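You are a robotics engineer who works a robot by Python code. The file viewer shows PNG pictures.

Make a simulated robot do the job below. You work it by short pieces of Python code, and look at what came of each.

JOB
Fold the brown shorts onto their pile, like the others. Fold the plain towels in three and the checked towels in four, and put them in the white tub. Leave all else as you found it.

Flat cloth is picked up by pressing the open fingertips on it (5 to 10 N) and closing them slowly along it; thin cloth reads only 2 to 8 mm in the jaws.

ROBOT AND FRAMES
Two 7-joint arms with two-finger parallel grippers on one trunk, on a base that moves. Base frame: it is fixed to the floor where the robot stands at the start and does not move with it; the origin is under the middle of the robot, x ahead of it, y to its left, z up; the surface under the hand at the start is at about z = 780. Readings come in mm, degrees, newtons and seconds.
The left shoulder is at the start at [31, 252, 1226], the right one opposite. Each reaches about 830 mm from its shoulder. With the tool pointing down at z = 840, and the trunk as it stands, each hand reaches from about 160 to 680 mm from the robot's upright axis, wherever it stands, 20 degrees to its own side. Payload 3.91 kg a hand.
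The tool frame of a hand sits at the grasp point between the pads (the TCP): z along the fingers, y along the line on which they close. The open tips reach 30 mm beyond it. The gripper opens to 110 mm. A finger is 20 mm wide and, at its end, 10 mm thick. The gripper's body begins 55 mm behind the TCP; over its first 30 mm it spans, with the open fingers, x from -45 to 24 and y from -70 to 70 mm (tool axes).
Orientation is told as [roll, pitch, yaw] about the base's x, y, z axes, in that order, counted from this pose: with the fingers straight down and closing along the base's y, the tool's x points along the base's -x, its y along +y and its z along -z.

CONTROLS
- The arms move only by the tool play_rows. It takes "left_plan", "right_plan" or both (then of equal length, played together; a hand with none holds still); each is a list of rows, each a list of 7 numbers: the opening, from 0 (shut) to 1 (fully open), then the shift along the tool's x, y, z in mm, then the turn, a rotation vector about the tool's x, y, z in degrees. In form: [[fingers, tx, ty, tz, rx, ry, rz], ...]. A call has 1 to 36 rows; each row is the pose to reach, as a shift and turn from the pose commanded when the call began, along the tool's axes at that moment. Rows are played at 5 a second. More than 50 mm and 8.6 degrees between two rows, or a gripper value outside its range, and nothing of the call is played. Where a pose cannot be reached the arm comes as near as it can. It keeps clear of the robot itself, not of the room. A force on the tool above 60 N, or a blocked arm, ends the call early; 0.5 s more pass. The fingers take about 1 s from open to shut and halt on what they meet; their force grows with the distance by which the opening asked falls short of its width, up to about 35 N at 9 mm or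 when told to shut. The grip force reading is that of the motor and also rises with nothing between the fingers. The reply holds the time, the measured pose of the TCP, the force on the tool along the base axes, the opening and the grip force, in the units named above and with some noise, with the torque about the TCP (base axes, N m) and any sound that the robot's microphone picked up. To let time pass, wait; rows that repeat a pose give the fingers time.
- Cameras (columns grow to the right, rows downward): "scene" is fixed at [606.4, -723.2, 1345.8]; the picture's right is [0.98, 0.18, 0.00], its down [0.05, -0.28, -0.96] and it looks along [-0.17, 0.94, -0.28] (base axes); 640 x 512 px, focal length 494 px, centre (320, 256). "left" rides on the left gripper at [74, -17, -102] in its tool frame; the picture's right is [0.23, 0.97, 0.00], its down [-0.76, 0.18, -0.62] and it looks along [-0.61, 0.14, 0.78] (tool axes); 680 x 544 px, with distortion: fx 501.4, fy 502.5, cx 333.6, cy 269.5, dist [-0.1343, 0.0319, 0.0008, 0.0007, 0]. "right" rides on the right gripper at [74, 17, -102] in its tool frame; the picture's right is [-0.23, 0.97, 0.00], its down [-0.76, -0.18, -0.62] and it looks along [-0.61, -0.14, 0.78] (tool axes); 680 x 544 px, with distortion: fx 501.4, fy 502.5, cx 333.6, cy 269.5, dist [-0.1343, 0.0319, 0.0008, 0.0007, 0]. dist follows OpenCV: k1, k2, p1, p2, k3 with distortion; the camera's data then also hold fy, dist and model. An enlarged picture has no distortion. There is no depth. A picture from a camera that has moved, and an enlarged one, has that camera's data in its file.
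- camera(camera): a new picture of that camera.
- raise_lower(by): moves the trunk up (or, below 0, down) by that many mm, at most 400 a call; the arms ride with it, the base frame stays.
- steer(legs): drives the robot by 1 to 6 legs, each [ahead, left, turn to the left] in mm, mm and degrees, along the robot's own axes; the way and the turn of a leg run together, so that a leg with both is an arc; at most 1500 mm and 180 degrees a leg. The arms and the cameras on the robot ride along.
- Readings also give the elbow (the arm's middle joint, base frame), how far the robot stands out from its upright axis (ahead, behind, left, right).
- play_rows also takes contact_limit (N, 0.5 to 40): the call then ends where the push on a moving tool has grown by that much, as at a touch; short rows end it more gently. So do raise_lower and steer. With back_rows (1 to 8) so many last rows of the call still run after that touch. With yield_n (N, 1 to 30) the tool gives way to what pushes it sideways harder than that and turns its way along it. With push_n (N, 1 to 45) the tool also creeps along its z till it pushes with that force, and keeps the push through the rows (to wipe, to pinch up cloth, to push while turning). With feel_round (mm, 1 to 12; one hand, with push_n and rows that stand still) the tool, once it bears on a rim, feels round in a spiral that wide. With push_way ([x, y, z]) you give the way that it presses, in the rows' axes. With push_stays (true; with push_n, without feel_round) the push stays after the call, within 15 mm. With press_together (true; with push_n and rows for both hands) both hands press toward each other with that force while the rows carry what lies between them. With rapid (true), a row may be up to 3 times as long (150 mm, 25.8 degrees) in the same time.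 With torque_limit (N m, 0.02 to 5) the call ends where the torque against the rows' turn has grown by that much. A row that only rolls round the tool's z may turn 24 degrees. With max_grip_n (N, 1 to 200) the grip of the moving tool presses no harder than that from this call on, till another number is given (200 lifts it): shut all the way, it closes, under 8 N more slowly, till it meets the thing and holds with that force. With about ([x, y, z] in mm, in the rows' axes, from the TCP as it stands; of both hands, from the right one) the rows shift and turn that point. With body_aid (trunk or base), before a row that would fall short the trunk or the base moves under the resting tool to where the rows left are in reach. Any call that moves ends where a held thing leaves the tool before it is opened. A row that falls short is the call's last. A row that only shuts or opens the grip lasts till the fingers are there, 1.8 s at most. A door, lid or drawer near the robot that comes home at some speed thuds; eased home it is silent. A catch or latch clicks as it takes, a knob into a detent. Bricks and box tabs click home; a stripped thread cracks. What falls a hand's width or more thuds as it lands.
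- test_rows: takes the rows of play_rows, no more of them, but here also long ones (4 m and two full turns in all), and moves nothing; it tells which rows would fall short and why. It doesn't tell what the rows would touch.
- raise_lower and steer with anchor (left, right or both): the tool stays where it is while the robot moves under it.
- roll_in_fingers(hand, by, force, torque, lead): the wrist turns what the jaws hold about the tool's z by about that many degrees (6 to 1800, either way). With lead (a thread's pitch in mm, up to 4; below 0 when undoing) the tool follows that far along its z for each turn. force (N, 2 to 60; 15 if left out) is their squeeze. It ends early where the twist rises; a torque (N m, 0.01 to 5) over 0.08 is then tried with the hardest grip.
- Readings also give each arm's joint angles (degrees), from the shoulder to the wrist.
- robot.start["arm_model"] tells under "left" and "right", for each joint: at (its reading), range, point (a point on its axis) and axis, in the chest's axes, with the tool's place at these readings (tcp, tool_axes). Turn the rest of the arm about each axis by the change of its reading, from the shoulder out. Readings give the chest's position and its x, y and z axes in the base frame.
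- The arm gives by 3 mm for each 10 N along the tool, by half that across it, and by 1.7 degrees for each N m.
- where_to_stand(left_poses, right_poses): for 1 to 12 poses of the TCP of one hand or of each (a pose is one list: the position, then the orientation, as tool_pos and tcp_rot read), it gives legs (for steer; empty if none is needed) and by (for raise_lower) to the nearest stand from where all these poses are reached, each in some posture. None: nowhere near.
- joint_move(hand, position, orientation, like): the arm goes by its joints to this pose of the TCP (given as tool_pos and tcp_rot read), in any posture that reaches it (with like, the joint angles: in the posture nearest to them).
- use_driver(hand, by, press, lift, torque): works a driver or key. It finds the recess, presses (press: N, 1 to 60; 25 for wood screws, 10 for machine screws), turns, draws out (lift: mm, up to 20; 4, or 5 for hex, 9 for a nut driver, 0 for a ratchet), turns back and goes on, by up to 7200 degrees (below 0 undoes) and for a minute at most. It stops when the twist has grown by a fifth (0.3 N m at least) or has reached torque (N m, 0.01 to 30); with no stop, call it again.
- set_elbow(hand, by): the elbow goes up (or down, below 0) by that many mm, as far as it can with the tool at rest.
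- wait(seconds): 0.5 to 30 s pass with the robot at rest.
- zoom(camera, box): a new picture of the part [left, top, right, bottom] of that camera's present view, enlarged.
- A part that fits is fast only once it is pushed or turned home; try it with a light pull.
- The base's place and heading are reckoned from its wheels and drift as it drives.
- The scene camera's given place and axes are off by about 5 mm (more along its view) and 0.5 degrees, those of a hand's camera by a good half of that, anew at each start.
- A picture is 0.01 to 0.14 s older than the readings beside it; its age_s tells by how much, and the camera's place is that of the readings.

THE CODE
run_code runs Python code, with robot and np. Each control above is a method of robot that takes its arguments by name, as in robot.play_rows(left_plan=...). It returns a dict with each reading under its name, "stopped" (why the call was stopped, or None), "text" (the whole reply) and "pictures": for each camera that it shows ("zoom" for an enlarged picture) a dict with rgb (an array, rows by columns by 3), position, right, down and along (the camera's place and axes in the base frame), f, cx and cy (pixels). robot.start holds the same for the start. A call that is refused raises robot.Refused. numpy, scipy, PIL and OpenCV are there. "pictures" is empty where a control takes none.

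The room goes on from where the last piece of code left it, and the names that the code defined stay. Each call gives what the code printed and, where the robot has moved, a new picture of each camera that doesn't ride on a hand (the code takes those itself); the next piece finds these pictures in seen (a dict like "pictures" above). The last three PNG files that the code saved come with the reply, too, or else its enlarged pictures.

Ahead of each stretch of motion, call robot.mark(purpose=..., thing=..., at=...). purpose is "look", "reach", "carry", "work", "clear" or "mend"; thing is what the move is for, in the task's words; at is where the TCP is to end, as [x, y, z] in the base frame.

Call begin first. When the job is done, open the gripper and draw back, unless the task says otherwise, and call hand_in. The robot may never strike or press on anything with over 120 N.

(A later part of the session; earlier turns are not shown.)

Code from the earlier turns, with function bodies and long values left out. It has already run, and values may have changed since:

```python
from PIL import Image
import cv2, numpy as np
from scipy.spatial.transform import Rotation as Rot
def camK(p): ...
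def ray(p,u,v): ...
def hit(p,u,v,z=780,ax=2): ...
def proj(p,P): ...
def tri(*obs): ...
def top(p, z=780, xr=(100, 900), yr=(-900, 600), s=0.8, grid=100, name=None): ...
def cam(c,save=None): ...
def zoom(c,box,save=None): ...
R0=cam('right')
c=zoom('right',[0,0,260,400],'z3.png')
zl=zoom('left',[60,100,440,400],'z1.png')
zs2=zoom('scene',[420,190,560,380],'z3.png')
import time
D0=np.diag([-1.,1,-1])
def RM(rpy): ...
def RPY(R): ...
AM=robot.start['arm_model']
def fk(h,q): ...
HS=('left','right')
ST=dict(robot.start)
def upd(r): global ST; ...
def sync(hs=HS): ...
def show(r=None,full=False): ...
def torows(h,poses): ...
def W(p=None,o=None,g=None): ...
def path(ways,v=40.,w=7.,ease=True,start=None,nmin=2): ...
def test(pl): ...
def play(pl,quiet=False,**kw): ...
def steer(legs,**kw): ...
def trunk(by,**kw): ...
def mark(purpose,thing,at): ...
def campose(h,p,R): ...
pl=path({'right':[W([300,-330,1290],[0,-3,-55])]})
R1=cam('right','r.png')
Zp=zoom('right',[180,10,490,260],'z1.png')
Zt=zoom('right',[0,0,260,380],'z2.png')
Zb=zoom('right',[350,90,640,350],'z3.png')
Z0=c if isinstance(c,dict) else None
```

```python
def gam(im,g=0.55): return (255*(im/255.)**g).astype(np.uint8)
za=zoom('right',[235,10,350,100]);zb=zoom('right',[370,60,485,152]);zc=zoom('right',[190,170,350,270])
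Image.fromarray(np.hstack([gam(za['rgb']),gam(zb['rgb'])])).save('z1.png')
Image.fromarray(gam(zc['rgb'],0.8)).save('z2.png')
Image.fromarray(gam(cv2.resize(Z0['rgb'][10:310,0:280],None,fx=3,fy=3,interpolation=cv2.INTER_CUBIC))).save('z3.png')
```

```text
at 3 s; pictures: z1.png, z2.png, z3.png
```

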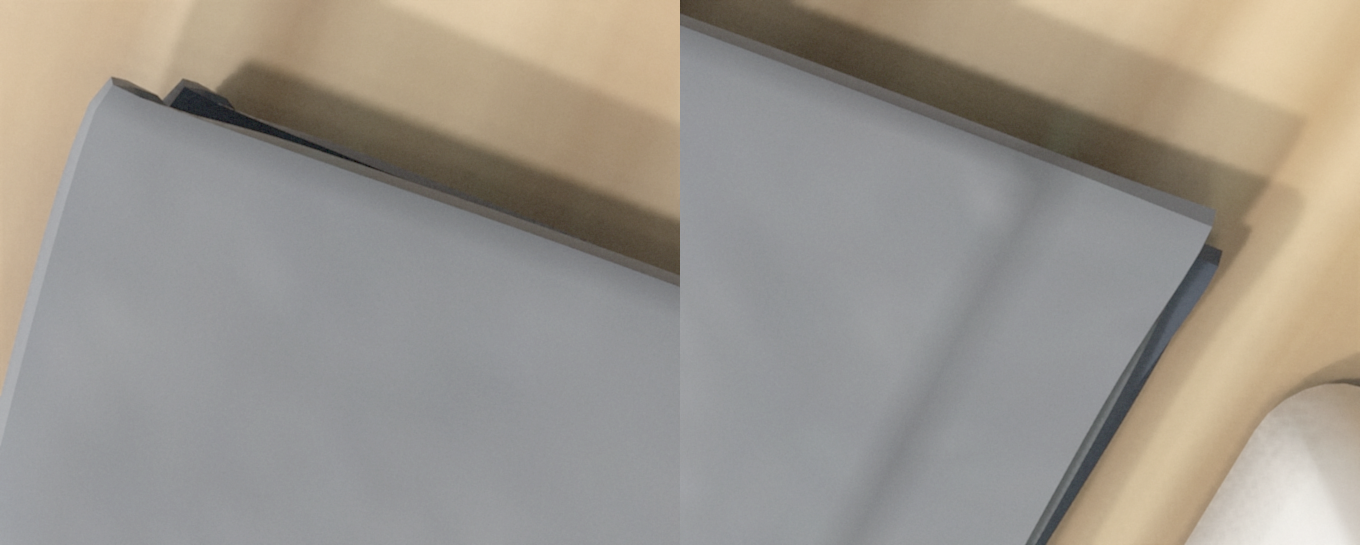

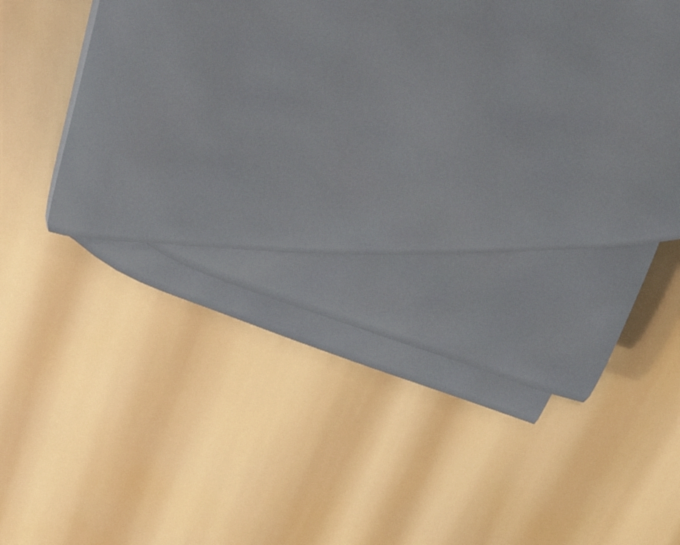

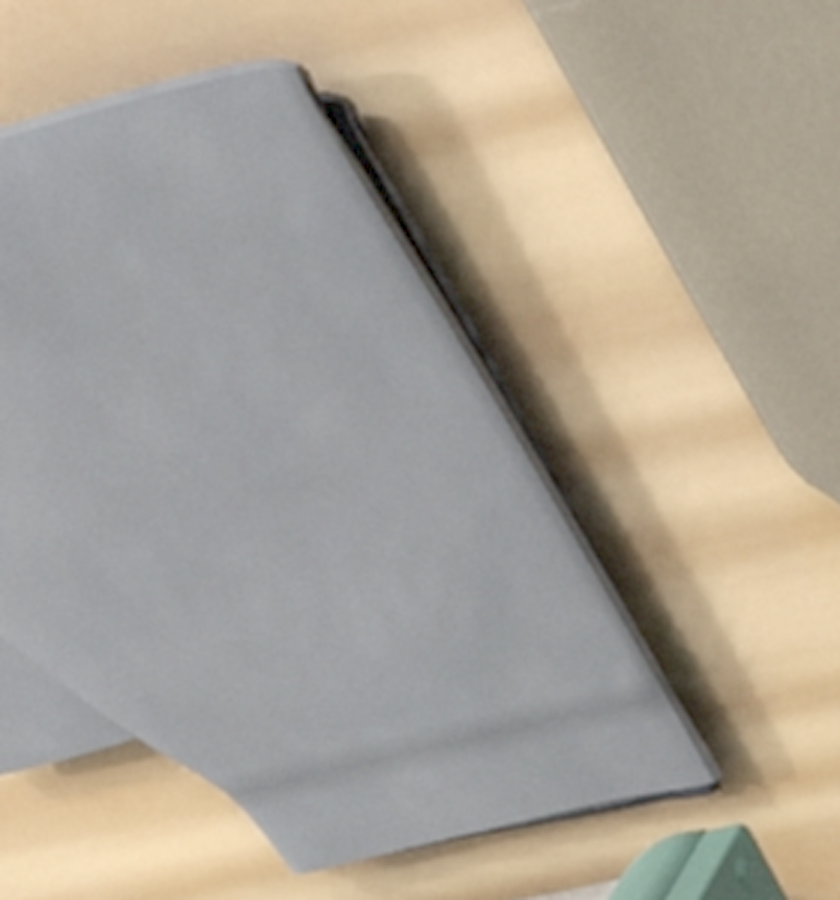

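```python
def Rx(a):c,s=np.cos(a),np.sin(a);return np.array([[1,0,0],[0,c,-s],[0,s,c]])
def Ry(a):c,s=np.cos(a),np.sin(a);return np.array([[c,0,s],[0,1,0],[-s,0,c]])
def Rz(a):c,s=np.cos(a),np.sin(a);return np.array([[c,-s,0],[s,c,0],[0,0,1]])
LIM=np.array(AM['left']['range'],float)
UA=np.array([30,0,-332.8]);FA=np.array([-30,0,-307.2])
_q4=np.radians(np.linspace(12,144,400));_d=np.array([np.linalg.norm(UA+Ry(-a)@FA) for a in _q4])
def chest(bx=0,by=0,hd=0,cx=12,cz=1231,pitch=15.3):
    Rb=Rz(np.radians(hd));return np.array([bx,by,0])+Rb@np.array([cx,0,cz]),Rb@Ry(np.radians(pitch))
def chest_now(): return np.array(ST['chest position'],float),np.array(ST['chest axes'],float).T
def ik_all(h,p,R,ch,n=72):
    s=1 if h=='left' else -1;c,Rc=ch
    sh=np.array([20,252*s,0.]);Rt=Rc.T@R;wv=Rc.T@(np.asarray(p,float)-c)-190*Rt[:,2]-sh
    d=np.linalg.norm(wv)
    if d>_d[0] or d<_d[-1]: return [],d
    q4=np.interp(-d,-_d,_q4);w0=UA+Ry(-q4)@FA
    a=w0/np.linalg.norm(w0);b=wv/d
    ax=np.cross(a,b);Ra=Rot.from_rotvec(ax/np.linalg.norm(ax)*np.arccos(np.clip(a@b,-1,1))).as_matrix()
    Rs=Rot.from_rotvec(np.outer(np.linspace(0,2*np.pi,n,endpoint=False),b)).as_matrix()@Ra
    e=Rot.from_matrix(Rs).as_euler('YXZ',degrees=True)
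    Rw=np.transpose(Rs@Ry(-q4),(0,2,1))@(Rt@D0)
    import warnings
    with warnings.catch_warnings():
        warnings.simplefilter('ignore');f=Rot.from_matrix(Rw).as_euler('ZYZ',degrees=True)
    wr=lambda x:(x+180)%360-180
    out=[]
    for i in range(n):
        for e1 in (e[i],np.array([e[i,0]+180,180-e[i,1],e[i,2]+180])):
            for f1 in (f[i],np.array([f[i,0]+180,-f[i,1],f[i,2]+180])):
                q=wr(np.array([-e1[0],s*e1[1],s*e1[2],np.degrees(q4),s*f1[0],-f1[1],f1[2]]))
                m=np.minimum(q-LIM[:,0],LIM[:,1]-q);m[3]=LIM[3,1]-q[3]
                if m.min()>=0: out.append((q,m.min(),c+Rc@(sh+Rs[i]@UA)))
    return out,d
for h in HS:
    o,d=ik_all(h,ST[h+'_tool_pos'],RM(ST[h+'_tcp_rot']),chest_now(),720)
    if o:
        b=min(o,key=lambda x:np.abs(x[0]-ST[h+'_joint angles']).sum());print(h,b,ST[h+'_joint angles'],ST[h+'_elbow'])
    else: print(h,'none',d)
print(hit(zl,478,232,728,0),hit(zl,485,157,704,0),hit(zs2,268,135,200,1))
for z in(820,1000): 
    r=robot.where_to_stand(left_poses=[[285,250,z,0,0,0],[285,-345,z,0,0,0]],right_poses=[[690,150,z,0,-40,30],[690,-240,z,0,-40,0]]);print(r['text'])
```

```text
left (array([ 155.1,   -5.7,  142.9,   29.8, -150.2, -114.8,  -13.4]), np.float64(0.1554337421623586), array([ 264.1,  237.3, 1465. ])) [155.1, -5.7, 142.7, 29.9, -150.1, -114.8, -13.5] [264.1, 237.0, 1465.0]
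right (array([152.6,  67.6, -93.9, 120.1, -55.2, 115. ,  66.1]), np.float64(0.02467754275301104), array([ 137.3, -548.1, 1338.3])) [152.1, 67.5, -93.4, 120.1, -55.2, 115.1, -65.9] [138.1, -548.1, 1338.0]
[ 728.   323.1 1116.4] [ 704.   321.4 1070.4] [ 719.6  200.  1113.4]
legs: None
by: None
legs: None
by: None
at 3 s; pictures: scene
```

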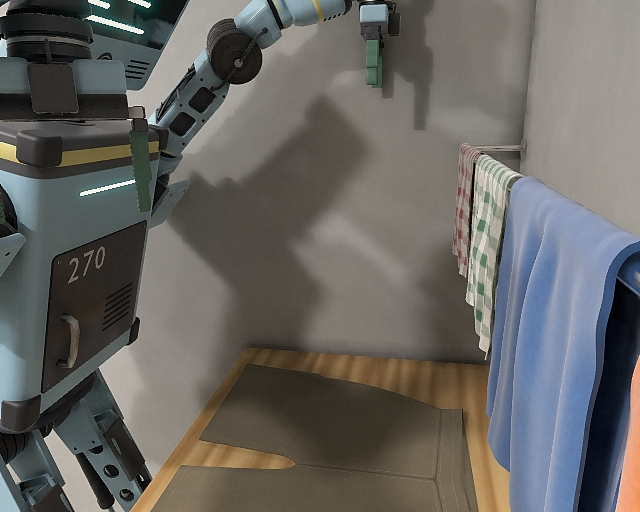

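```python
import inspect
_src_fix=True
_old=ik_all
def ik_all(h,p,R,ch,n=72):
    o,d=_old(h,p,R,ch,n)
    if h=='right':
        for x in o: x[0][6]*=-1
    return o,d
for X,z in[(900,1200),(900,1100),(900,1000),(900,900),(900,800),(1000,1100),(1000,900),(1000,800),(1100,800),(1100,700)]:
    r=robot.where_to_stand(right_poses=[[X,-252,z,0,-90,0]]);print(X,z,r['text'].replace('\n',' '))
for X,z in[(850,1000),(880,900),(920,850),(980,800)]:
    r=robot.test_rows(right_plan=torows('right',[(np.array([X,-252,z]),RM([0,-85,0]),1)]));print(X,z,r['text'])
```

```text
900 1200 legs: [[150.0, 0.0, 0.0]] by: -100.0
900 1100 legs: [[150.0, 0.0, 0.0]] by: -100.0
900 1000 legs: [[150.0, 0.0, 0.0]] by: -100.0
900 900 legs: [[150.0, 0.0, 0.0]] by: -200.0
900 800 legs: [[150.0, 0.0, 0.0]] by: -200.0
1000 1100 legs: [[150.0, 0.0, 0.0], [0.0, 0.0, 15.0]] by: -100.0
1000 900 legs: [[75.0, -75.0, 0.0], [0.0, 0.0, 30.0]] by: -200.0
1000 800 legs: [[75.0, -75.0, 0.0], [0.0, 0.0, 30.0]] by: -200.0
1100 800 legs: None by: None
1100 700 legs: None by: None
850 1000 right hand would fall short: row 1 (row 1: joint 3, 5 at its end (1 is at the shoulder); short by 109.0 mm and 17.0 degrees; the last pose is in reach with the trunk moved by -150.0 mm; with body_aid the robot looks for a place from which the rows are in reach)
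880 900 right hand would fall short: row 1 (row 1: joint 3, 5 at its end (1 is at the shoulder); short by 148.0 mm and 20.0 degrees; the last pose is in reach with the trunk moved by -150.0 mm; with body_aid the robot looks for a place from which the rows are in reach)
920 850 right hand would fall short: row 1 (row 1: joint 3 at its end (1 is at the shoulder); short by 138.0 mm and 17.0 degrees; the last pose is in reach with the trunk moved by -400.0 mm; with body_aid the robot looks for a place from which the rows are in reach)
980 800 right hand would fall short: row 1 (row 1: the arm is stretched; short by 217.0 mm and 25.0 degrees; the last pose is in reach with the trunk moved by -450.0 mm; with body_aid the robot looks for a place from which the rows are in reach)
at 3 s; pictures: scene
```

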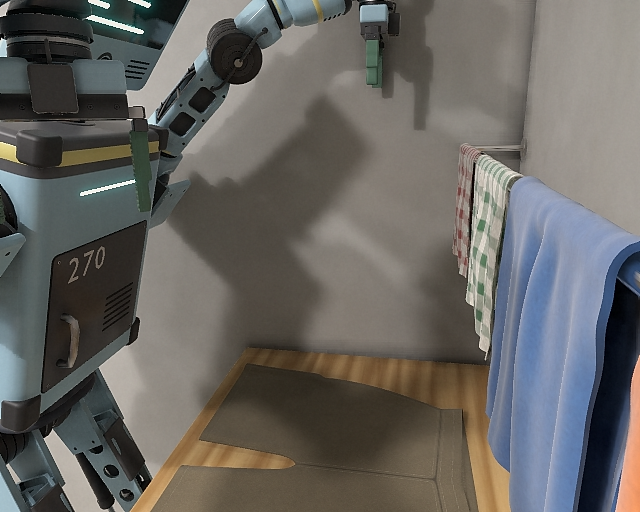

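```python
import re
def need(X,z):
    # wrist at (X,-252,z), tool in line with the arm roughly
    R=RM([0,-60,0]);p=np.array([X,-252,z])+190*R[:,2]
    t=robot.test_rows(right_plan=torows('right',[(p,R,1)]))['text']
    m=re.search(r'trunk moved by (-?[\d.]+)',t)
    return float(m.group(1)) if m else (0 if 'every row' in t or 'posture' in t else None)
t0=time.time()
for z in (950,800):
    print(z,[(X,need(X,z)) for X in range(590,800,15)])
print(time.time()-t0)
```

```text
950 [(590, 0), (605, 0), (620, -100.0), (635, -100.0), (650, -150.0), (665, -200.0), (680, -100.0), (695, -150.0), (710, -150.0), (725, -250.0), (740, -300.0), (755, -350.0), (770, -300.0), (785, -300.0)]
800 [(590, -150.0), (605, -150.0), (620, -200.0), (635, -200.0), (650, -250.0), (665, -250.0), (680, -300.0), (695, -350.0), (710, -350.0), (725, -400.0), (740, -300.0), (755, -350.0), (770, -400.0), (785, -450.0)]
8.542616605758667
at 3 s; pictures: scene
```

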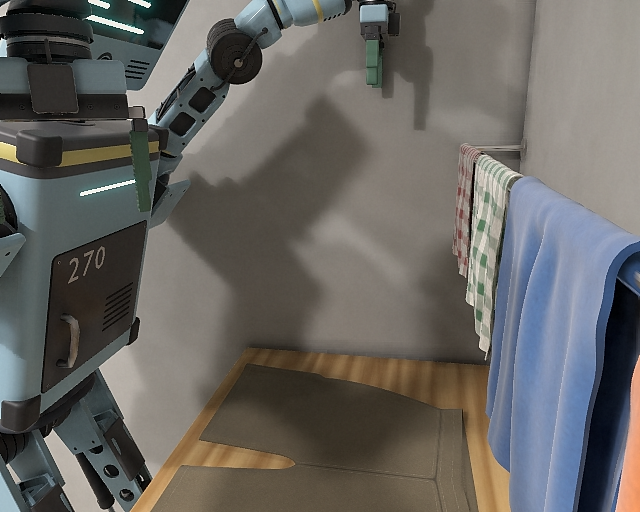

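```python
def TO(yaw,tilt,spin=0):
    # fingers lean forward by tilt toward azimuth yaw; spin about the tool z
    return Rz(np.radians(yaw))@Ry(np.radians(-tilt))@D0@Rz(np.radians(spin))
def summ(h,p,R,ch,minm=4):
    o,d=ik_all(h,p,R,ch,48);o=[x for x in o if x[1]>=minm and x[2][2]>860]
    if not o: return f'-- d={d:.0f}'
    E=np.array([x[2] for x in o]);b=max(o,key=lambda x:x[1])
    return f'n={len(o)} d={d:.0f} ely[{E[:,1].min():.0f},{E[:,1].max():.0f}] elz[{E[:,2].min():.0f},{E[:,2].max():.0f}] best q={np.round(b[0]).astype(int).tolist()} el={np.round(b[2]).astype(int).tolist()}'
for bx,by,hd in[(0,-100,15),(0,-150,20),(-20,-180,25),(-30,-220,30),(-50,-250,35)]:
    ch=chest(bx,by,hd,70,1084,24);print('base',bx,by,hd)
    print('  R',summ('right',[685,135,805],TO(40,38),ch))
    for yaw,t in[(0,0),(45,25),(90,30),(60,40)]:
        print('  L',yaw,t,summ('left',[285,235,808],TO(yaw,t),ch))
    print('  Rmid',summ('right',[680,-47,900],TO(15,38),ch))
    print('  Lmid',summ('left',[290,-47,950],TO(20,0),ch))
    print('  Rend',summ('right',[685,-230,810],TO(-10,38),ch))
    print('  Lend',summ('left',[285,-335,815],TO(0,0),ch))
```

```text
base 0 -100 15
  R n=34 d=598 ely[-213,-145] elz[897,1101] best q=[102, 1, -93, 54, 59, -49, 39] el=[459, -212, 1008]
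  L 0 0 n=26 d=285 ely[419,486] elz[922,1223] best q=[60, 56, -47, 138, 68, -106, 53] el=[83, 456, 922]
  L 45 25 -- d=229
  L 90 30 n=6 d=286 ely[362,430] elz[1060,1186] best q=[113, 42, -113, 138, -111, 105, -6] el=[225, 430, 1060]
  L 60 40 -- d=241
  Rmid n=31 d=483 ely[-373,-256] elz[862,1222] best q=[115, 29, -96, 93, 54, -70, 72] el=[481, -372, 1077]
  Lmid n=20 d=350 ely[206,258] elz[1030,1313] best q=[123, 6, -84, 125, 101, -90, 124] el=[336, 258, 1132]
  Rend n=25 d=449 ely[-483,-427] elz[878,1149] best q=[108, 48, -101, 102, 43, -73, 92] el=[443, -479, 1043]
  Lend -- d=571
base 0 -150 20
  R n=34 d=608 ely[-215,-161] elz[911,1091] best q=[103, -1, -93, 49, 59, -49, 41] el=[464, -214, 1009]
  L 0 0 n=26 d=321 ely[381,443] elz[902,1225] best q=[74, 60, -60, 131, 72, -98, 44] el=[47, 429, 967]
  L 45 25 -- d=258
  L 90 30 n=11 d=307 ely[363,410] elz[1041,1170] best q=[117, 44, -115, 134, -115, 100, -18] el=[166, 405, 1075]
  L 60 40 -- d=258
  Rmid n=31 d=487 ely[-379,-270] elz[864,1220] best q=[121, 28, -104, 92, 58, -68, 79] el=[502, -374, 1104]
  Lmid n=20 d=342 ely[189,262] elz[1042,1323] best q=[119, 11, -81, 127, 100, -95, 117] el=[297, 260, 1110]
  Rend n=25 d=442 ely[-496,-438] elz[876,1149] best q=[107, 49, -101, 104, 42, -77, 97] el=[473, -491, 1042]
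  Lend -- d=541
base -20 -180 25
  R n=33 d=620 ely[-207,-159] elz[929,1073] best q=[101, 0, -88, 41, 58, -49, 36] el=[449, -207, 1004]
  L 0 0 n=26 d=372 ely[363,409] elz[903,1186] best q=[101, 56, -89, 120, 79, -85, 40] el=[31, 407, 1030]
  L 45 25 n=26 d=305 ely[346,408] elz[871,1168] best q=[70, 53, -62, 134, 41, -101, 88] el=[3, 384, 933]
  L 90 30 n=16 d=351 ely[320,381] elz[1007,1191] best q=[123, 38, -121, 125, -112, 92, -26] el=[127, 370, 1106]
  L 60 40 n=18 d=300 ely[351,392] elz[959,1152] best q=[104, 47, -107, 135, 36, -103, 126] el=[79, 392, 1026]
  Rmid n=33 d=497 ely[-378,-176] elz[860,1204] best q=[117, 31, -98, 89, 55, -71, 77] el=[500, -377, 1086]
  Lmid n=20 d=367 ely[176,256] elz[1042,1316] best q=[125, 11, -87, 121, 102, -88, 105] el=[233, 256, 1143]
  Rend n=28 d=450 ely[-498,-433] elz[863,1155] best q=[110, 51, -104, 102, 44, -76, 99] el=[478, -490, 1051]
  Lend -- d=540
base -30 -220 30
  R n=36 d=632 ely[-198,-158] elz[956,1055] best q=[102, -2, -89, 32, 63, -47, 33] el=[435, -198, 1009]
  L 0 0 n=28 d=420 ely[320,364] elz[909,1174] best q=[111, 49, -100, 109, 84, -79, 31] el=[11, 364, 1059]
  L 45 25 n=26 d=350 ely[307,367] elz[878,1165] best q=[85, 52, -74, 125, 46, -91, 84] el=[-25, 355, 971]
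  L 90 30 n=14 d=391 ely[289,343] elz[1009,1185] best q=[122, 35, -119, 116, 67, -89, 144] el=[83, 333, 1103]
  L 60 40 n=20 d=339 ely[301,355] elz[873,1155] best q=[106, 45, -106, 127, 36, -95, 117] el=[29, 355, 1033]
  Rmid n=34 d=507 ely[-379,-194] elz[865,1204] best q=[118, 32, -100, 87, 56, -71, 78] el=[506, -377, 1091]
  Lmid n=20 d=386 ely[153,242] elz[1045,1312] best q=[132, 12, -94, 117, 106, -82, 93] el=[173, 236, 1176]
  Rend n=28 d=453 ely[-502,-434] elz[868,1158] best q=[111, 52, -106, 101, 45, -76, 101] el=[491, -492, 1056]
  Lend -- d=529
base -50 -250 35
  R -- d=644
  L 0 0 n=24 d=473 ely[276,320] elz[914,1174] best q=[115, 39, -105, 96, 90, -76, 22] el=[-2, 319, 1074]
  L 45 25 n=26 d=402 ely[268,328] elz[881,1177] best q=[96, 45, -85, 114, 51, -83, 80] el=[-44, 323, 998]
  L 90 30 n=18 d=441 ely[240,302] elz[973,1189] best q=[119, 29, -115, 104, 66, -88, 134] el=[46, 295, 1091]
  L 60 40 n=21 d=387 ely[263,318] elz[876,1171] best q=[113, 38, -111, 117, 41, -85, 114] el=[2, 317, 1059]
  Rmid n=33 d=518 ely[-378,-191] elz[873,1188] best q=[120, 34, -104, 83, 59, -68, 78] el=[499, -374, 1100]
  Lmid n=22 d=421 ely[108,218] elz[1042,1315] best q=[136, 9, -100, 109, 109, -78, 81] el=[119, 204, 1196]
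  Rend n=29 d=463 ely[-502,-427] elz[879,1163] best q=[114, 54, -110, 99, 47, -74, 103] el=[490, -488, 1066]
  Lend -- d=537
at 3 s; pictures: none, as the robot has not moved
```

```python
for p,R in[([600,60,1000],TO(-10,38)),([620,200,1000],TO(0,38)),([450,50,950],TO(0,20)),([350,0,900],TO(0,0))]:
    print(p);test(path({'left':[W(p,R)]}))
for p,R in[([380,100,950],TO(70,35)),([450,-200,1000],TO(0,40)),([400,-300,1150],TO(-20,45))]:
    print(p);test(path({'right':[W(p,R)]}))
for bx,by,hd in[(0,-50,15),(0,-70,20),(0,-100,20),(0,-100,25)]:
    ch=chest(bx,by,hd,70,1084,24);print('base',bx,by,hd)
    for yaw,t in[(0,38),(20,38)]: print('  L',yaw,t,summ('left',[700,135,805],TO(yaw,t),ch))
    for yaw,t in[(90,35),(90,15),(90,0),(0,0)]: print('  R',yaw,t,summ('right',[285,245,808],TO(yaw,t),ch))
    print('  Lmid',summ('left',[690,-20,900],TO(-15,38),ch))
    print('  Rmid',summ('right',[290,-20,950],TO(90,20),ch))
for bx,by,hd in[(0,-200,0),(0,-250,0),(0,-300,0),(0,-200,-10),(0,-280,-8)]:
    ch=chest(bx,by,hd,70,1084,24);print('base',bx,by,hd)
    print('  Lend',summ('left',[700,-230,810],TO(-25,38),ch))
    print('  Rend',summ('right',[285,-340,815],TO(90,15),ch))
    print('  Lpile',summ('left',[255,-440,845],TO(-90,25),ch))
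    print('  Rpile',summ('right',[255,-670,845],TO(-90,0),ch),summ('right',[255,-670,845],TO(90,0),ch))
```

```text
[600, 60, 1000]
TEST 15 rows: left hand would fall short: row 3, 4, 5, 6, 7, 8, 9, 10, 11, 12, 13, 14, 15 (row 3: the arm would meet the robot's body; short by 21.0 mm and 2.0 degrees; another posture of the arm reaches the last pose; with body_aid the robot looks for a place from which the rows are in reach)
[620, 200, 1000]
TEST 14 rows: left hand would fall short: row 3, 4, 5, 6, 7, 8, 9, 10, 11, 12, 13, 14 (row 3: the arm would meet the robot's body; short by 9.0 mm and 1.0 degrees; another posture of the arm reaches the last pose; with body_aid the robot looks for a place from which the rows are in reach)
[450, 50, 950]
TEST 16 rows: left hand would fall short: row 3, 4, 5, 6, 7, 8, 9, 10, 11, 12, 13, 14, 15, 16 (row 3: the arm would meet the robot's body; short by 36.0 mm and 1.0 degrees; another posture of the arm reaches the last pose; with body_aid the robot looks for a place from which the rows are in reach)
[350, 0, 900]
TEST 18 rows: left hand would fall short: row 3, 4, 5, 6, 7, 8, 9, 10, 11, 12, 13, 14, 15, 16, 17, 18 (row 3: the arm would meet the robot's body; short by 38.0 mm and 0.0 degrees; another posture of the arm reaches the last pose; with body_aid the robot looks for a place from which the rows are in reach)
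[380, 100, 950]
TEST 21 rows: every row is in reach
[450, -200, 1000]
TEST 12 rows: every row is in reach
[400, -300, 1150]
TEST 10 rows: right hand would fall short: row 9, 10 (row 9: joint 4 at its end (1 is at the shoulder); short by 5.0 mm and 2.0 degrees; the last pose is in reach with the trunk moved by -100.0 mm; with body_aid the robot looks for a place from which the rows are in reach)
base 0 -50 15
  L 0 38 n=35 d=582 ely[180,309] elz[879,1120] best q=[100, 7, -89, 61, 49, -56, 51] el=[331, 309, 997]
  L 20 38 n=30 d=595 ely[181,271] elz[896,1102] best q=[102, 0, -92, 55, 45, -66, 72] el=[342, 271, 1005]
  R 90 35 n=24 d=443 ely[-142,-69] elz[866,1162] best q=[90, -5, -91, 104, 47, -67, 35] el=[426, -138, 941]
  R 90 15 n=22 d=493 ely[-88,-62] elz[868,1106] best q=[95, -14, -90, 91, 65, -82, 29] el=[410, -86, 975]
  R 90 0 -- d=538
  R 0 0 -- d=538
  Lmid n=32 d=594 ely[171,223] elz[960,1164] best q=[110, -9, -88, 56, 62, -59, 41] el=[353, 223, 1054]
  Rmid -- d=238
base 0 -70 20
  L 0 38 n=34 d=602 ely[175,277] elz[902,1096] best q=[102, -1, -92, 52, 56, -51, 44] el=[314, 277, 1006]
  L 20 38 n=30 d=614 ely[181,237] elz[926,1086] best q=[100, -7, -88, 45, 44, -62, 64] el=[320, 237, 999]
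  R 90 35 n=24 d=443 ely[-138,-61] elz[871,1168] best q=[91, -3, -91, 104, 47, -67, 39] el=[441, -130, 948]
  R 90 15 n=24 d=494 ely[-84,-49] elz[873,1136] best q=[97, -12, -90, 90, 65, -81, 32] el=[423, -80, 983]
  R 90 0 -- d=540
  R 0 0 -- d=540
  Lmid n=22 d=610 ely[176,196] elz[999,1122] best q=[111, -15, -91, 47, 68, -55, 34] el=[331, 196, 1060]
  Rmid -- d=233
base 0 -100 20
  L 0 38 n=35 d=600 ely[151,266] elz[899,1102] best q=[100, 3, -87, 53, 54, -52, 40] el=[306, 265, 997]
  L 20 38 n=30 d=610 ely[150,230] elz[915,1086] best q=[102, -4, -91, 48, 47, -61, 63] el=[317, 230, 1004]
  R 90 35 n=22 d=471 ely[-144,-88] elz[873,1131] best q=[90, -7, -90, 97, 47, -66, 35] el=[426, -138, 944]
  R 90 15 n=14 d=522 ely[-92,-79] elz[914,1050] best q=[95, -17, -88, 82, 64, -81, 28] el=[403, -89, 978]
  R 90 0 -- d=569
  R 0 0 -- d=569
  Lmid n=30 d=602 ely[145,194] elz[967,1146] best q=[110, -10, -88, 52, 65, -57, 33] el=[329, 194, 1053]
  Rmid -- d=258
base 0 -100 25
  L 0 38 n=33 d=622 ely[181,230] elz[940,1076] best q=[101, -8, -89, 40, 60, -48, 32] el=[293, 230, 1003]
  L 20 38 n=21 d=632 ely[172,186] elz[974,1043] best q=[101, -16, -91, 31, 51, -55, 55] el=[300, 186, 1007]
  R 90 35 n=24 d=452 ely[-135,-59] elz[878,1169] best q=[93, -2, -91, 101, 47, -66, 42] el=[450, -125, 955]
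  R 90 15 n=26 d=504 ely[-83,-48] elz[866,1137] best q=[98, -11, -90, 88, 66, -79, 34] el=[428, -78, 989]
  R 90 0 n=2 d=551 ely[-42,-42] elz[1007,1007] best q=[101, -19, -91, 73, 77, -90, 27] el=[398, -42, 1007]
  R 0 0 n=2 d=551 ely[-42,-42] elz[1007,1007] best q=[101, -19, -91, 73, 77, -90, 117] el=[398, -42, 1007]
  Lmid -- d=624
  Rmid -- d=237
base 0 -200 0
  Lend n=36 d=569 ely[-57,66] elz[868,1132] best q=[100, 8, -88, 66, 52, -54, 44] el=[413, 66, 997]
  Rend -- d=221
  Lpile n=10 d=448 ely[-83,-80] elz[916,1028] best q=[94, -18, -89, 102, 60, -79, 29] el=[376, -80, 969]
  Rpile n=58 d=277 ely[-763,-406] elz[935,1312] best q=[91, -13, 84, 140, -76, -108, -34] el=[394, -408, 949] n=58 d=277 ely[-763,-406] elz[935,1312] best q=[91, -13, 84, 140, -76, -108, 146] el=[394, -408, 949]
base 0 -250 0
  Lend n=33 d=550 ely[-28,62] elz[863,1140] best q=[102, 16, -92, 73, 55, -52, 44] el=[410, 62, 1009]
  Rend -- d=240
  Lpile n=22 d=403 ely[-125,-88] elz[872,1172] best q=[98, -10, -92, 113, 62, -77, 34] el=[397, -88, 984]
  Rpile -- d=240 -- d=240
base 0 -300 0
  Lend n=29 d=536 ely[-17,54] elz[869,1143] best q=[100, 23, -88, 78, 55, -52, 40] el=[397, 54, 1000]
  Rend -- d=267
  Lpile n=26 d=358 ely[-175,-92] elz[878,1247] best q=[95, -2, -90, 123, 60, -80, 34] el=[402, -92, 969]
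  Rpile -- d=208 -- d=208
base 0 -200 -10
  Lend n=30 d=523 ely[20,90] elz[862,1150] best q=[100, 25, -89, 82, 48, -57, 53] el=[451, 90, 1000]
  Rend -- d=265
  Lpile n=24 d=416 ely[-147,-101] elz[880,1199] best q=[99, -9, -91, 110, 61, -77, 40] el=[424, -103, 991]
  Rpile n=36 d=299 ely[-790,-433] elz[960,1304] best q=[152, -10, 133, 136, -98, -41, -26] el=[319, -473, 1264] n=36 d=299 ely[-790,-433] elz[960,1304] best q=[152, -10, 133, 136, -98, -41, 154] el=[319, -473, 1264]
base 0 -280 -8
  Lend n=28 d=505 ely[7,75] elz[863,1153] best q=[97, 33, -85, 87, 50, -56, 46] el=[424, 75, 992]
  Rend n=28 d=289 ely[-693,-479] elz[885,1294] best q=[157, -8, -140, 138, 54, -12, 61] el=[314, -510, 1281]
  Lpile n=26 d=349 ely[-194,-111] elz[884,1256] best q=[84, 0, -83, 125, 53, -91, 34] el=[406, -111, 913]
  Rpile -- d=243 -- d=243
at 3 s; pictures: scene
```

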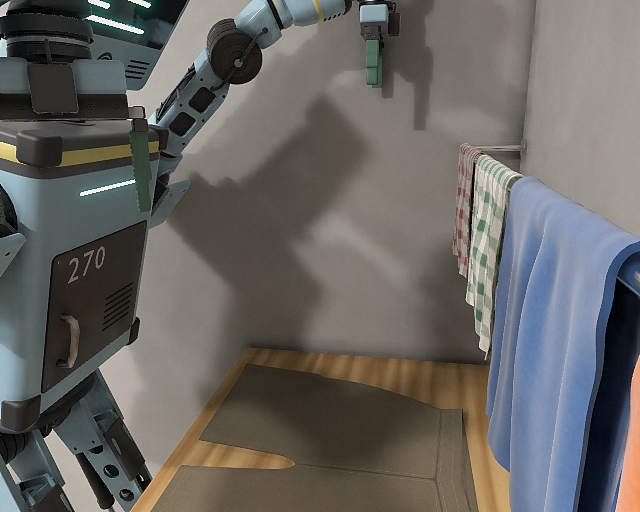

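```python
show()
def chN(bx,by,hd,N): return chest(bx,by,hd,12+0.38*N,1231-0.98*N,15.3+0.058*N)
for N in (60,90):
  for bx,by,hd in[(0,-40,8),(0,-50,13),(0,-70,16)]:
    ch=chN(bx,by,hd,N);print('N',N,'base',bx,by,hd)
    print('  L',summ('left',[700,135,805],TO(0,38),ch))
    for yaw,t in[(90,35),(90,20)]: print('  R',yaw,t,summ('right',[280,245,808],TO(yaw,t),ch))
    print('  Lmid',summ('left',[690,20,890],TO(-15,38),ch))
    print('  Rmid',summ('right',[285,60,930],TO(90,25),ch))
  for bx,by,hd in[(0,-250,0),(-20,-280,0),(0,-250,-8)]:
    ch=chN(bx,by,hd,N);print('N',N,'base',bx,by,hd)
    print('  Lmid',summ('left',[690,20,890],TO(-15,38),ch))
    print('  Rmid',summ('right',[285,-100,930],TO(90,25),ch))
    print('  Lend',summ('left',[700,-230,810],TO(-25,38),ch))
    print('  Rend',summ('right',[280,-345,815],TO(90,15),ch))
    print('  Lpile',summ('left',[255,-430,845],TO(-90,25),ch))
    print('  Rpile',summ('right',[255,-670,845],TO(90,0),ch))
```

```text
L [528.1, 285.9, 1429.6] [0.1, -0.4, 0.2] F [0.4, -0.3, -0.3] w 110.2 g 0.0 q [155, -6, 143, 30, -150, -115, -14] el [264, 237, 1465]
R [299.8, -330.3, 1290.0] [0.2, -2.9, -55.0] F [0.1, 0.1, -0.2] w 110.2 g 0.1 q [152, 68, -93, 120, -55, 115, -66] el [138, -548, 1338]
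t 2.6 base [-1.2, 1.7, -0.3] chest [11.7, 0.1, 1231.3] pitch 15.3 out [570.0, 280.0, 350.0, 610.0] trunk [-480.0, 35.0]
N 60 base 0 -40 8
  L n=34 d=609 ely[152,277] elz[959,1124] best q=[87, 8, -88, 48, 45, -46, 49] el=[323, 276, 1042]
  R 90 35 n=24 d=502 ely[-170,-109] elz[876,1127] best q=[71, -8, -91, 88, 43, -59, 16] el=[330, -168, 965]
  R 90 20 n=12 d=531 ely[-127,-110] elz[930,1061] best q=[71, -16, -88, 79, 48, -76, 11] el=[316, -126, 977]
  Lmid n=35 d=597 ely[138,244] elz[983,1193] best q=[95, 2, -88, 54, 55, -51, 40] el=[341, 244, 1085]
  Rmid n=34 d=334 ely[-301,-140] elz[910,1386] best q=[143, -3, -129, 128, 63, -22, 64] el=[365, -205, 1337]
N 60 base 0 -50 13
  L n=34 d=628 ely[166,237] elz[992,1103] best q=[88, -2, -91, 35, 54, -41, 40] el=[308, 237, 1050]
  R 90 35 n=25 d=496 ely[-169,-98] elz[872,1136] best q=[72, -5, -91, 90, 42, -59, 21] el=[353, -164, 971]
  R 90 20 n=20 d=525 ely[-125,-85] elz[909,1114] best q=[73, -13, -88, 81, 49, -75, 16] el=[338, -123, 982]
  Lmid n=32 d=615 ely[158,215] elz[1013,1167] best q=[96, -6, -91, 44, 61, -47, 33] el=[322, 215, 1093]
  Rmid n=34 d=323 ely[-292,-129] elz[911,1390] best q=[144, -1, -131, 131, 57, -23, 74] el=[377, -191, 1342]
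N 60 base 0 -70 16
  L n=33 d=639 ely[161,195] elz[1023,1079] best q=[88, -9, -89, 23, 60, -37, 28] el=[296, 195, 1051]
  R 90 35 n=26 d=504 ely[-168,-97] elz[876,1135] best q=[73, -6, -91, 88, 41, -59, 23] el=[359, -162, 974]
  R 90 20 n=17 d=534 ely[-125,-94] elz[925,1092] best q=[79, -14, -92, 78, 54, -70, 20] el=[354, -119, 1006]
  Lmid n=30 d=623 ely[150,192] elz[1029,1156] best q=[95, -10, -90, 39, 64, -46, 26] el=[308, 192, 1091]
  Rmid n=35 d=328 ely[-285,-132] elz[912,1389] best q=[144, -2, -131, 129, 58, -24, 75] el=[384, -189, 1341]
N 60 base 0 -250 0
  Lmid n=37 d=540 ely[-89,200] elz[930,1226] best q=[86, 41, -74, 76, 58, -51, 24] el=[307, 197, 1067]
  Rmid n=30 d=401 ely[-474,-377] elz[910,1338] best q=[95, 0, -91, 114, 67, -71, 24] el=[377, -474, 1086]
  Lend n=35 d=606 ely[-100,8] elz[958,1135] best q=[86, 6, -87, 50, 54, -42, 30] el=[363, 8, 1041]
  Rend n=23 d=301 ely[-702,-605] elz[860,1205] best q=[115, 26, -136, 135, 52, -43, 31] el=[362, -631, 1179]
  Lpile n=28 d=432 ely[-129,-52] elz[862,1205] best q=[75, -4, -92, 106, 50, -76, 19] el=[328, -52, 982]
  Rpile n=41 d=293 ely[-835,-426] elz[967,1336] best q=[120, -13, 129, 137, -69, -58, 144] el=[381, -448, 1209]
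N 60 base -20 -280 0
  Lmid n=41 d=563 ely[-113,166] elz[949,1208] best q=[89, 40, -77, 68, 66, -47, 17] el=[293, 164, 1078]
  Rmid n=28 d=437 ely[-481,-409] elz[909,1303] best q=[94, -4, -89, 105, 68, -72, 19] el=[353, -481, 1081]
  Lend n=32 d=616 ely[-122,-19] elz[972,1120] best q=[88, 7, -88, 44, 62, -38, 22] el=[346, -19, 1047]
  Rend n=22 d=328 ely[-702,-589] elz[872,1225] best q=[114, 23, -131, 130, 58, -44, 27] el=[350, -639, 1173]
  Lpile n=29 d=418 ely[-155,-49] elz[864,1244] best q=[72, 2, -88, 110, 50, -78, 14] el=[302, -49, 968]
  Rpile n=33 d=292 ely[-865,-449] elz[948,1330] best q=[128, -13, 139, 137, -69, -47, 146] el=[351, -475, 1254]
N 60 base 0 -250 -8
  Lmid n=47 d=508 ely[-135,218] elz[909,1243] best q=[77, 53, -65, 86, 55, -53, 28] el=[316, 213, 1060]
  Rmid n=26 d=427 ely[-483,-413] elz[912,1299] best q=[92, -7, -89, 108, 68, -73, 16] el=[337, -483, 1070]
  Lend n=35 d=573 ely[-122,40] elz[922,1151] best q=[88, 21, -92, 65, 50, -42, 44] el=[399, 40, 1053]
  Rend n=22 d=331 ely[-700,-602] elz[869,1221] best q=[113, 21, -130, 129, 61, -44, 19] el=[321, -649, 1168]
  Lpile n=30 d=408 ely[-174,-60] elz[860,1245] best q=[72, 2, -88, 112, 45, -80, 23] el=[351, -61, 966]
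  Rpile n=32 d=316 ely[-841,-482] elz[966,1326] best q=[-25, 134, -6, 132, 75, -27, -30] el=[163, -771, 1312]
N 90 base 0 -40 8
  L n=34 d=589 ely[147,302] elz[918,1128] best q=[91, 12, -88, 58, 44, -51, 53] el=[333, 302, 1025]
  R 90 35 n=22 d=486 ely[-166,-110] elz[861,1117] best q=[74, -9, -90, 93, 43, -64, 19] el=[347, -165, 944]
  R 90 20 n=12 d=517 ely[-123,-109] elz[919,1045] best q=[80, -17, -91, 84, 54, -76, 18] el=[346, -121, 976]
  Lmid n=34 d=581 ely[155,262] elz[951,1194] best q=[99, 5, -88, 61, 54, -55, 43] el=[354, 261, 1069]
  Rmid n=33 d=321 ely[-293,-153] elz[916,1381] best q=[155, -5, -129, 131, 66, -16, 67] el=[340, -194, 1351]
N 90 base 0 -50 13
  L n=34 d=609 ely[166,273] elz[943,1114] best q=[93, 4, -91, 48, 51, -47, 47] el=[318, 273, 1033]
  R 90 35 n=25 d=479 ely[-163,-85] elz[862,1150] best q=[76, -6, -90, 95, 42, -63, 24] el=[369, -159, 950]
  R 90 20 n=19 d=510 ely[-120,-85] elz[893,1102] best q=[82, -13, -91, 86, 54, -75, 22] el=[367, -116, 982]
  Lmid n=34 d=600 ely[166,237] elz[978,1179] best q=[100, -3, -91, 53, 60, -51, 37] el=[334, 237, 1077]
  Rmid n=33 d=310 ely[-281,-143] elz[918,1385] best q=[156, -4, -131, 133, 58, -16, 79] el=[350, -182, 1357]
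N 90 base 0 -70 16
  L n=33 d=620 ely[165,246] elz[960,1100] best q=[92, 0, -90, 42, 54, -44, 40] el=[306, 246, 1032]
  R 90 35 n=25 d=487 ely[-162,-84] elz[866,1149] best q=[77, -6, -89, 92, 42, -63, 26] el=[376, -157, 953]
  R 90 20 n=20 d=519 ely[-119,-84] elz[899,1102] best q=[82, -13, -90, 83, 54, -74, 23] el=[371, -115, 986]
  Lmid n=34 d=608 ely[150,218] elz[987,1169] best q=[100, -6, -89, 49, 62, -50, 31] el=[320, 218, 1075]
  Rmid n=33 d=316 ely[-273,-146] elz[918,1384] best q=[155, -4, -131, 132, 60, -17, 80] el=[357, -182, 1355]
N 90 base 0 -250 0
  Lmid n=37 d=523 ely[-77,213] elz[902,1207] best q=[96, 44, -84, 82, 62, -50, 30] el=[317, 213, 1074]
  Rmid n=30 d=391 ely[-469,-387] elz[909,1330] best q=[99, -1, -88, 116, 70, -74, 27] el=[391, -469, 1072]
  Lend n=36 d=587 ely[-102,31] elz[919,1140] best q=[94, 10, -94, 59, 56, -43, 38] el=[383, 31, 1039]
  Rend n=19 d=277 ely[-702,-608] elz[870,1200] best q=[126, 22, -139, 140, 52, -39, 39] el=[375, -608, 1200]
  Lpile n=24 d=417 ely[-125,-59] elz[874,1197] best q=[79, -5, -90, 110, 51, -80, 22] el=[344, -59, 963]
  Rpile -- d=273
N 90 base -20 -280 0
  Lmid n=40 d=546 ely[-110,181] elz[919,1205] best q=[93, 43, -77, 74, 65, -51, 20] el=[297, 178, 1061]
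  Rmid n=30 d=427 ely[-476,-405] elz[901,1313] best q=[104, -4, -91, 108, 74, -69, 24] el=[372, -476, 1096]
  Lend n=34 d=596 ely[-127,8] elz[929,1125] best q=[92, 11, -88, 55, 58, -43, 28] el=[360, 8, 1030]
  Rend n=21 d=305 ely[-702,-592] elz[865,1220] best q=[125, 19, -135, 134, 59, -39, 34] el=[362, -618, 1194]
  Lpile n=27 d=402 ely[-150,-55] elz[862,1237] best q=[82, 1, -91, 113, 54, -77, 21] el=[337, -55, 976]
  Rpile -- d=271
N 90 base 0 -250 -8
  Lmid n=46 d=491 ely[-128,228] elz[882,1238] best q=[73, 53, -52, 91, 53, -61, 26] el=[317, 215, 1018]
  Rmid n=26 d=418 ely[-480,-417] elz[907,1289] best q=[102, -8, -90, 110, 74, -70, 21] el=[358, -480, 1086]
  Lend n=36 d=552 ely[-128,56] elz[887,1150] best q=[93, 24, -92, 72, 50, -47, 47] el=[412, 56, 1038]
  Rend n=22 d=308 ely[-702,-577] elz[861,1240] best q=[124, 17, -133, 134, 63, -40, 25] el=[336, -631, 1189]
  Lpile n=27 d=392 ely[-171,-71] elz[876,1239] best q=[82, 1, -91, 116, 50, -79, 30] el=[385, -73, 975]
  Rpile n=30 d=295 ely[-842,-478] elz[946,1324] best q=[-14, 135, -11, 136, 80, -28, -35] el=[152, -766, 1309]
at 3 s; pictures: none, as the robot has not moved
```

```python
R=TO(0,36);p=np.array([540,281,1603.])+190*R[:,2];print(p)
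pl=path({'left':[W(p,R,0.45)]})
r=test(pl)
if 'every row' in r['text']:
    mark('reach','brown shorts',[700,135,830])
    play(pl)
    r=robot.set_elbow(hand='left',by=-85);upd(r);show(r)
```

```text
[ 651.7  281.  1449.3]
TEST 8 rows: every row is in reach
stopped: None
L [652.1, 280.5, 1449.4] [-0.3, -36.0, 0.1] F [0.3, -0.1, -1.0] w 50.0 g 0.1 q [149, -10, 121, 29, -120, -83, -16] el [282, 222, 1445]
R [299.9, -330.2, 1290.1] [0.2, -2.9, -55.0] F [0.2, 0.5, 0.1] w 110.2 g 0.1 q [152, 68, -94, 120, -55, 115, -66] el [138, -548, 1339]
t 4.7 base [-1.2, 1.7, -0.3] chest [11.1, 0.1, 1232.1] pitch 15.1 out [680.0, 280.0, 330.0, 610.0] trunk [-480.0, 35.0]
stopped: None
L [651.3, 280.7, 1449.2] [0.0, -36.0, -0.3] F [0.3, -0.2, -0.5] w 50.0 g 0.0 q [129, -4, 28, 30, -29, -104, -10] el [325, 243, 1385]
R [299.5, -330.5, 1290.1] [0.2, -2.9, -55.0] F [0.1, 0.3, -0.1] w 110.2 g 0.0 q [152, 68, -93, 120, -55, 115, -66] el [139, -548, 1337]
t 7.7 base [-1.2, 1.7, -0.3] chest [11.4, -0.2, 1231.0] pitch 15.3 out [680.0, 280.0, 340.0, 610.0] trunk [-480.0, 35.0]
at 8 s; pictures: scene
```

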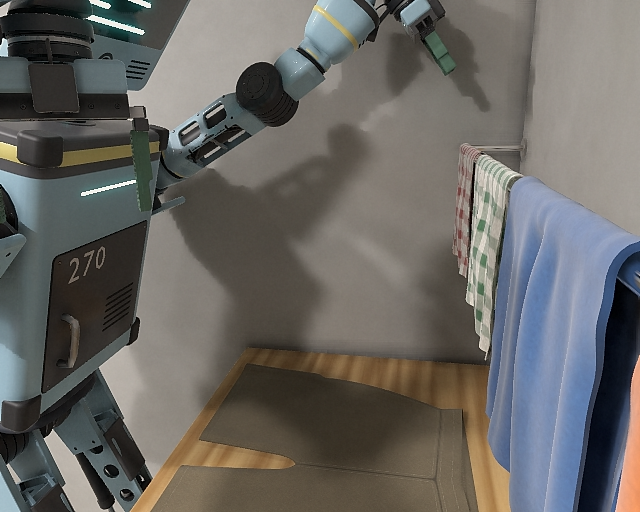

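```python
pl=path({'left':[W([610,200,1270],TO(-4,40)),W([580,90,1040],TO(-10,38),0.4)]})
r=test(pl)
if 'every row' in r['text']:
    play(pl)
    L1=cam('left','l.png')
# joint-linear preview for the right arm
def jpath(h,q0,q1,ch,n=9):
    c,Rc=ch
    for t in np.linspace(0,1,n):
        q=np.array(q0)*(1-t)+np.array(q1)*t;p,R,pts,_=fk(h,q)
        print('  tcp',(c+Rc@p).round(),'z',(Rc@R[:,2]).round(2).tolist(),'el',(c+Rc@pts[3]).round(),'wr',(c+Rc@pts[5]).round())
ch=chN(0,-60,10,70);print(summ('right',[290,200,880],TO(90,32),ch))
o,_=ik_all('right',[290,200,880],TO(90,32),ch);b=max(o,key=lambda x:x[1]);jpath('right',ST['right_joint angles'],b[0],ch)
```

```text
TEST 14 rows: every row is in reach
stopped: stopped in row 2 (left hand): the arm was blocked (forearm on something outside); the commanded pose is now the measured one
L [651.0, 277.3, 1448.0] [0.6, -36.1, -0.4] F [0.5, -0.6, -0.7] w 50.0 g 0.1 q [135, 16, -62, 31, 64, -98, 12] el [309, 317, 1399]
R [299.2, -331.1, 1290.0] [0.2, -2.9, -55.0] F [0.2, 0.1, 0.0] w 110.2 g 0.1 q [152, 68, -93, 120, -55, 115, -66] el [139, -548, 1337]
t 10.9 base [-1.3, 1.7, -0.3] chest [11.0, -1.2, 1231.1] pitch 15.3 out [680.0, 280.0, 390.0, 620.0] trunk [-479.0, 35.0]
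n=27 d=455 ely[-194,-131] elz[881,1225] best q=[82, -4, -88, 101, 52, -69, 24] el=[381, -194, 1008]
  tcp [ 382. -328. 1201.] z [-0.03, -0.05, -1.0] el [ 266. -570. 1259.] wr [ 388. -319. 1391.]
  tcp [ 374. -207. 1184.] z [-0.26, 0.29, -0.92] el [ 310. -534. 1267.] wr [ 423. -262. 1359.]
  tcp [ 357.  -95. 1189.] z [-0.48, 0.57, -0.67] el [ 353. -491. 1259.] wr [ 448. -203. 1316.]
  tcp [ 357.    3. 1202.] z [-0.54, 0.78, -0.33] el [ 390. -444. 1238.] wr [ 458. -145. 1265.]
  tcp [ 380.   87. 1198.] z [-0.39, 0.92, -0.07] el [ 417. -394. 1205.] wr [ 454.  -88. 1210.]
  tcp [ 410.  155. 1153.] z [-0.12, 0.99, -0.02] el [ 432. -342. 1163.] wr [ 434.  -34. 1156.]
  tcp [ 416.  201. 1066.] z [0.09, 0.97, -0.21] el [ 432. -291. 1116.] wr [ 398.   16. 1107.]
  tcp [376. 217. 963.] z [0.14, 0.82, -0.55] el [ 418. -240. 1069.] wr [ 349.   61. 1067.]
  tcp [290. 200. 880.] z [-0.0, 0.53, -0.85] el [ 389. -192. 1026.] wr [ 290.   99. 1041.]
at 11 s; pictures: scene, l.png
```

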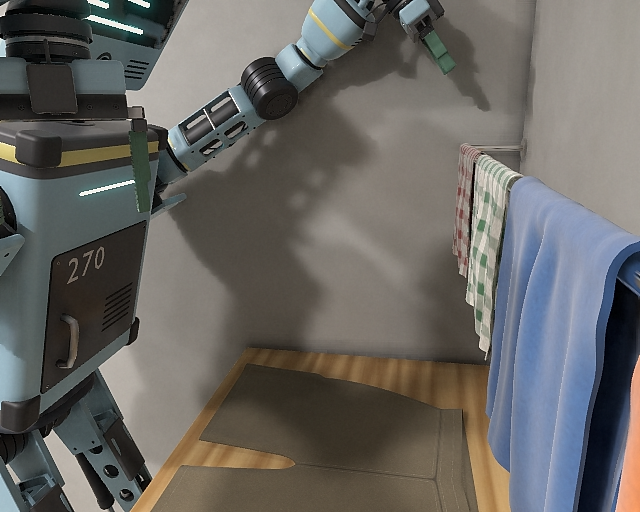

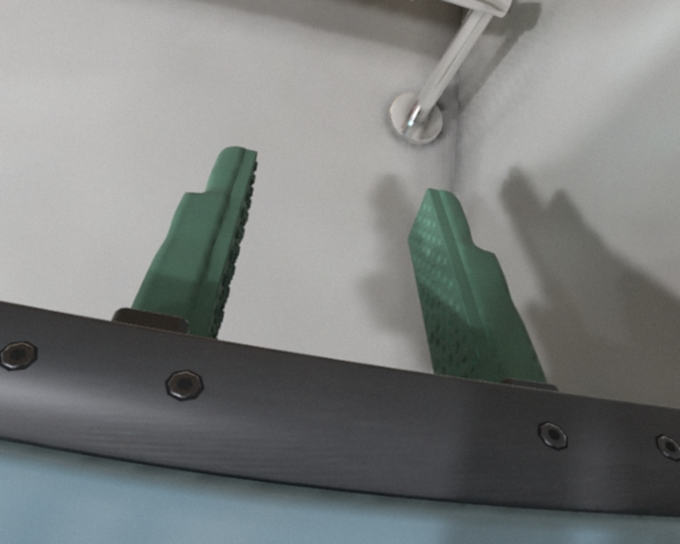

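```python
mark('mend','left arm off the wall',[651,160,1448])
steer([[0,-120,0]])
def check(pl,ch=None,every=1,minm=0):
    ch=ch or chest_now()
    for h,o in pl.items():
        s=[]
        for p,R,g in o[::every]+([o[-1]] if every>1 else []):
            sol,d=ik_all(h,p,R,ch,36);sol=[x for x in sol if x[1]>=minm]
            if not sol: s.append(f'X(d{d:.0f})');continue
            E=np.array([x[2] for x in sol]);m=max(x[1] for x in sol)
            s.append(f"{(E[:,1].max() if h=='left' else E[:,1].min()):.0f}/{m:.0f}")
        print(h,'outermost elbow y / joint margin:',' '.join(s))
for N in (80,100):
  for bx,by,hd in[(0,-120,16),(0,-120,19),(10,-120,17)]:
    ch=chN(bx,by,hd,N);print('N',N,'base',bx,by,hd)
    print('  L',summ('left',[700,135,805],TO(0,38),ch))
    for yaw,t in[(90,35),(90,25)]: print('  R',yaw,t,summ('right',[280,245,808],TO(yaw,t),ch))
    print('  Lmid',summ('left',[690,0,890],TO(-15,38),ch))
    print('  Rmid',summ('right',[285,40,930],TO(90,25),ch))
```

```text
stopped: None
L [651.0, 159.3, 1447.4] [0.5, -36.1, -0.2] F [0.8, -0.4, -0.5] w 50.0 g 0.1 q [135, 16, -62, 31, 64, -98, 12] el [309, 197, 1399]
R [300.6, -450.0, 1289.9] [0.2, -2.9, -54.9] F [0.2, 0.2, -0.5] w 110.2 g 0.1 q [152, 68, -93, 120, -55, 115, -66] el [140, -667, 1337]
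t 13.0 base [-3.9, -120.4, 0.1] chest [11.7, -120.3, 1231.0] pitch 15.3 out [680.0, 280.0, 390.0, 620.0] trunk [-479.0, 35.0]
N 80 base 0 -120 16
  L n=35 d=624 ely[115,215] elz[972,1097] best q=[93, 3, -93, 39, 61, -40, 33] el=[299, 215, 1044]
  R 90 35 n=17 d=537 ely[-169,-138] elz[903,1066] best q=[78, -15, -92, 78, 46, -57, 23] el=[354, -163, 981]
  R 90 25 -- d=557
  Lmid n=32 d=607 ely[108,186] elz[989,1170] best q=[100, -2, -92, 49, 66, -47, 29] el=[315, 186, 1086]
  Rmid n=36 d=346 ely[-299,-181] elz[900,1376] best q=[146, -3, -126, 126, 71, -25, 65] el=[385, -229, 1325]
N 80 base 0 -120 19
  L n=34 d=637 ely[132,181] elz[1004,1077] best q=[91, -6, -90, 27, 65, -38, 23] el=[291, 181, 1042]
  R 90 35 n=21 d=527 ely[-167,-121] elz[891,1095] best q=[75, -11, -88, 81, 42, -60, 22] el=[358, -163, 964]
  R 90 25 n=13 d=548 ely[-140,-120] elz[942,1054] best q=[80, -16, -90, 74, 52, -67, 21] el=[356, -134, 993]
  Lmid n=31 d=620 ely[117,165] elz[1014,1158] best q=[98, -9, -89, 41, 66, -47, 23] el=[302, 165, 1081]
  Rmid n=36 d=334 ely[-291,-171] elz[901,1381] best q=[152, -6, -131, 128, 62, -19, 80] el=[365, -203, 1352]
N 80 base 10 -120 17
  L n=36 d=618 ely[122,224] elz[963,1110] best q=[92, 4, -93, 42, 59, -41, 36] el=[301, 224, 1043]
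  R 90 35 n=18 d=531 ely[-167,-134] elz[899,1066] best q=[78, -14, -92, 79, 45, -58, 25] el=[366, -160, 979]
  R 90 25 -- d=552
  Lmid n=32 d=602 ely[108,193] elz[981,1175] best q=[99, -2, -92, 52, 64, -48, 31] el=[319, 193, 1084]
  Rmid n=34 d=338 ely[-290,-176] elz[919,1378] best q=[146, -3, -125, 128, 68, -27, 70] el=[396, -222, 1326]
N 100 base 0 -120 16
  L n=36 d=611 ely[123,238] elz[941,1111] best q=[96, 7, -93, 47, 59, -43, 38] el=[303, 238, 1034]
  R 90 35 n=17 d=526 ely[-166,-137] elz[885,1057] best q=[81, -14, -91, 81, 46, -60, 24] el=[366, -160, 967]
  R 90 25 -- d=548
  Lmid n=33 d=597 ely[112,200] elz[966,1171] best q=[103, -1, -92, 54, 65, -50, 32] el=[322, 200, 1076]
  Rmid n=34 d=339 ely[-292,-191] elz[911,1371] best q=[150, -2, -123, 127, 76, -26, 63] el=[385, -235, 1320]
N 100 base 0 -120 19
  L n=35 d=624 ely[131,215] elz[963,1091] best q=[94, 0, -90, 38, 60, -42, 31] el=[294, 214, 1030]
  R 90 35 n=23 d=516 ely[-163,-111] elz[872,1110] best q=[82, -11, -91, 84, 46, -60, 28] el=[382, -155, 971]
  R 90 25 n=16 d=538 ely[-136,-112] elz[926,1066] best q=[83, -16, -89, 77, 52, -70, 23] el=[367, -131, 980]
  Lmid n=31 d=610 ely[125,182] elz[990,1161] best q=[101, -7, -88, 47, 65, -50, 26] el=[310, 182, 1070]
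  Rmid n=32 d=327 ely[-284,-196] elz[913,1364] best q=[151, 0, -125, 130, 72, -26, 68] el=[390, -225, 1327]
N 100 base 10 -120 17
  L n=36 d=606 ely[121,245] elz[933,1116] best q=[95, 7, -93, 50, 57, -44, 40] el=[306, 245, 1033]
  R 90 35 n=18 d=520 ely[-163,-132] elz[882,1057] best q=[81, -14, -91, 83, 45, -61, 27] el=[378, -157, 965]
  R 90 25 -- d=542
  Lmid n=35 d=592 ely[112,206] elz[960,1185] best q=[102, 0, -91, 57, 63, -51, 34] el=[326, 206, 1074]
  Rmid n=34 d=331 ely[-282,-186] elz[908,1373] best q=[150, -2, -122, 129, 73, -27, 67] el=[396, -228, 1321]
at 13 s; pictures: scene
```

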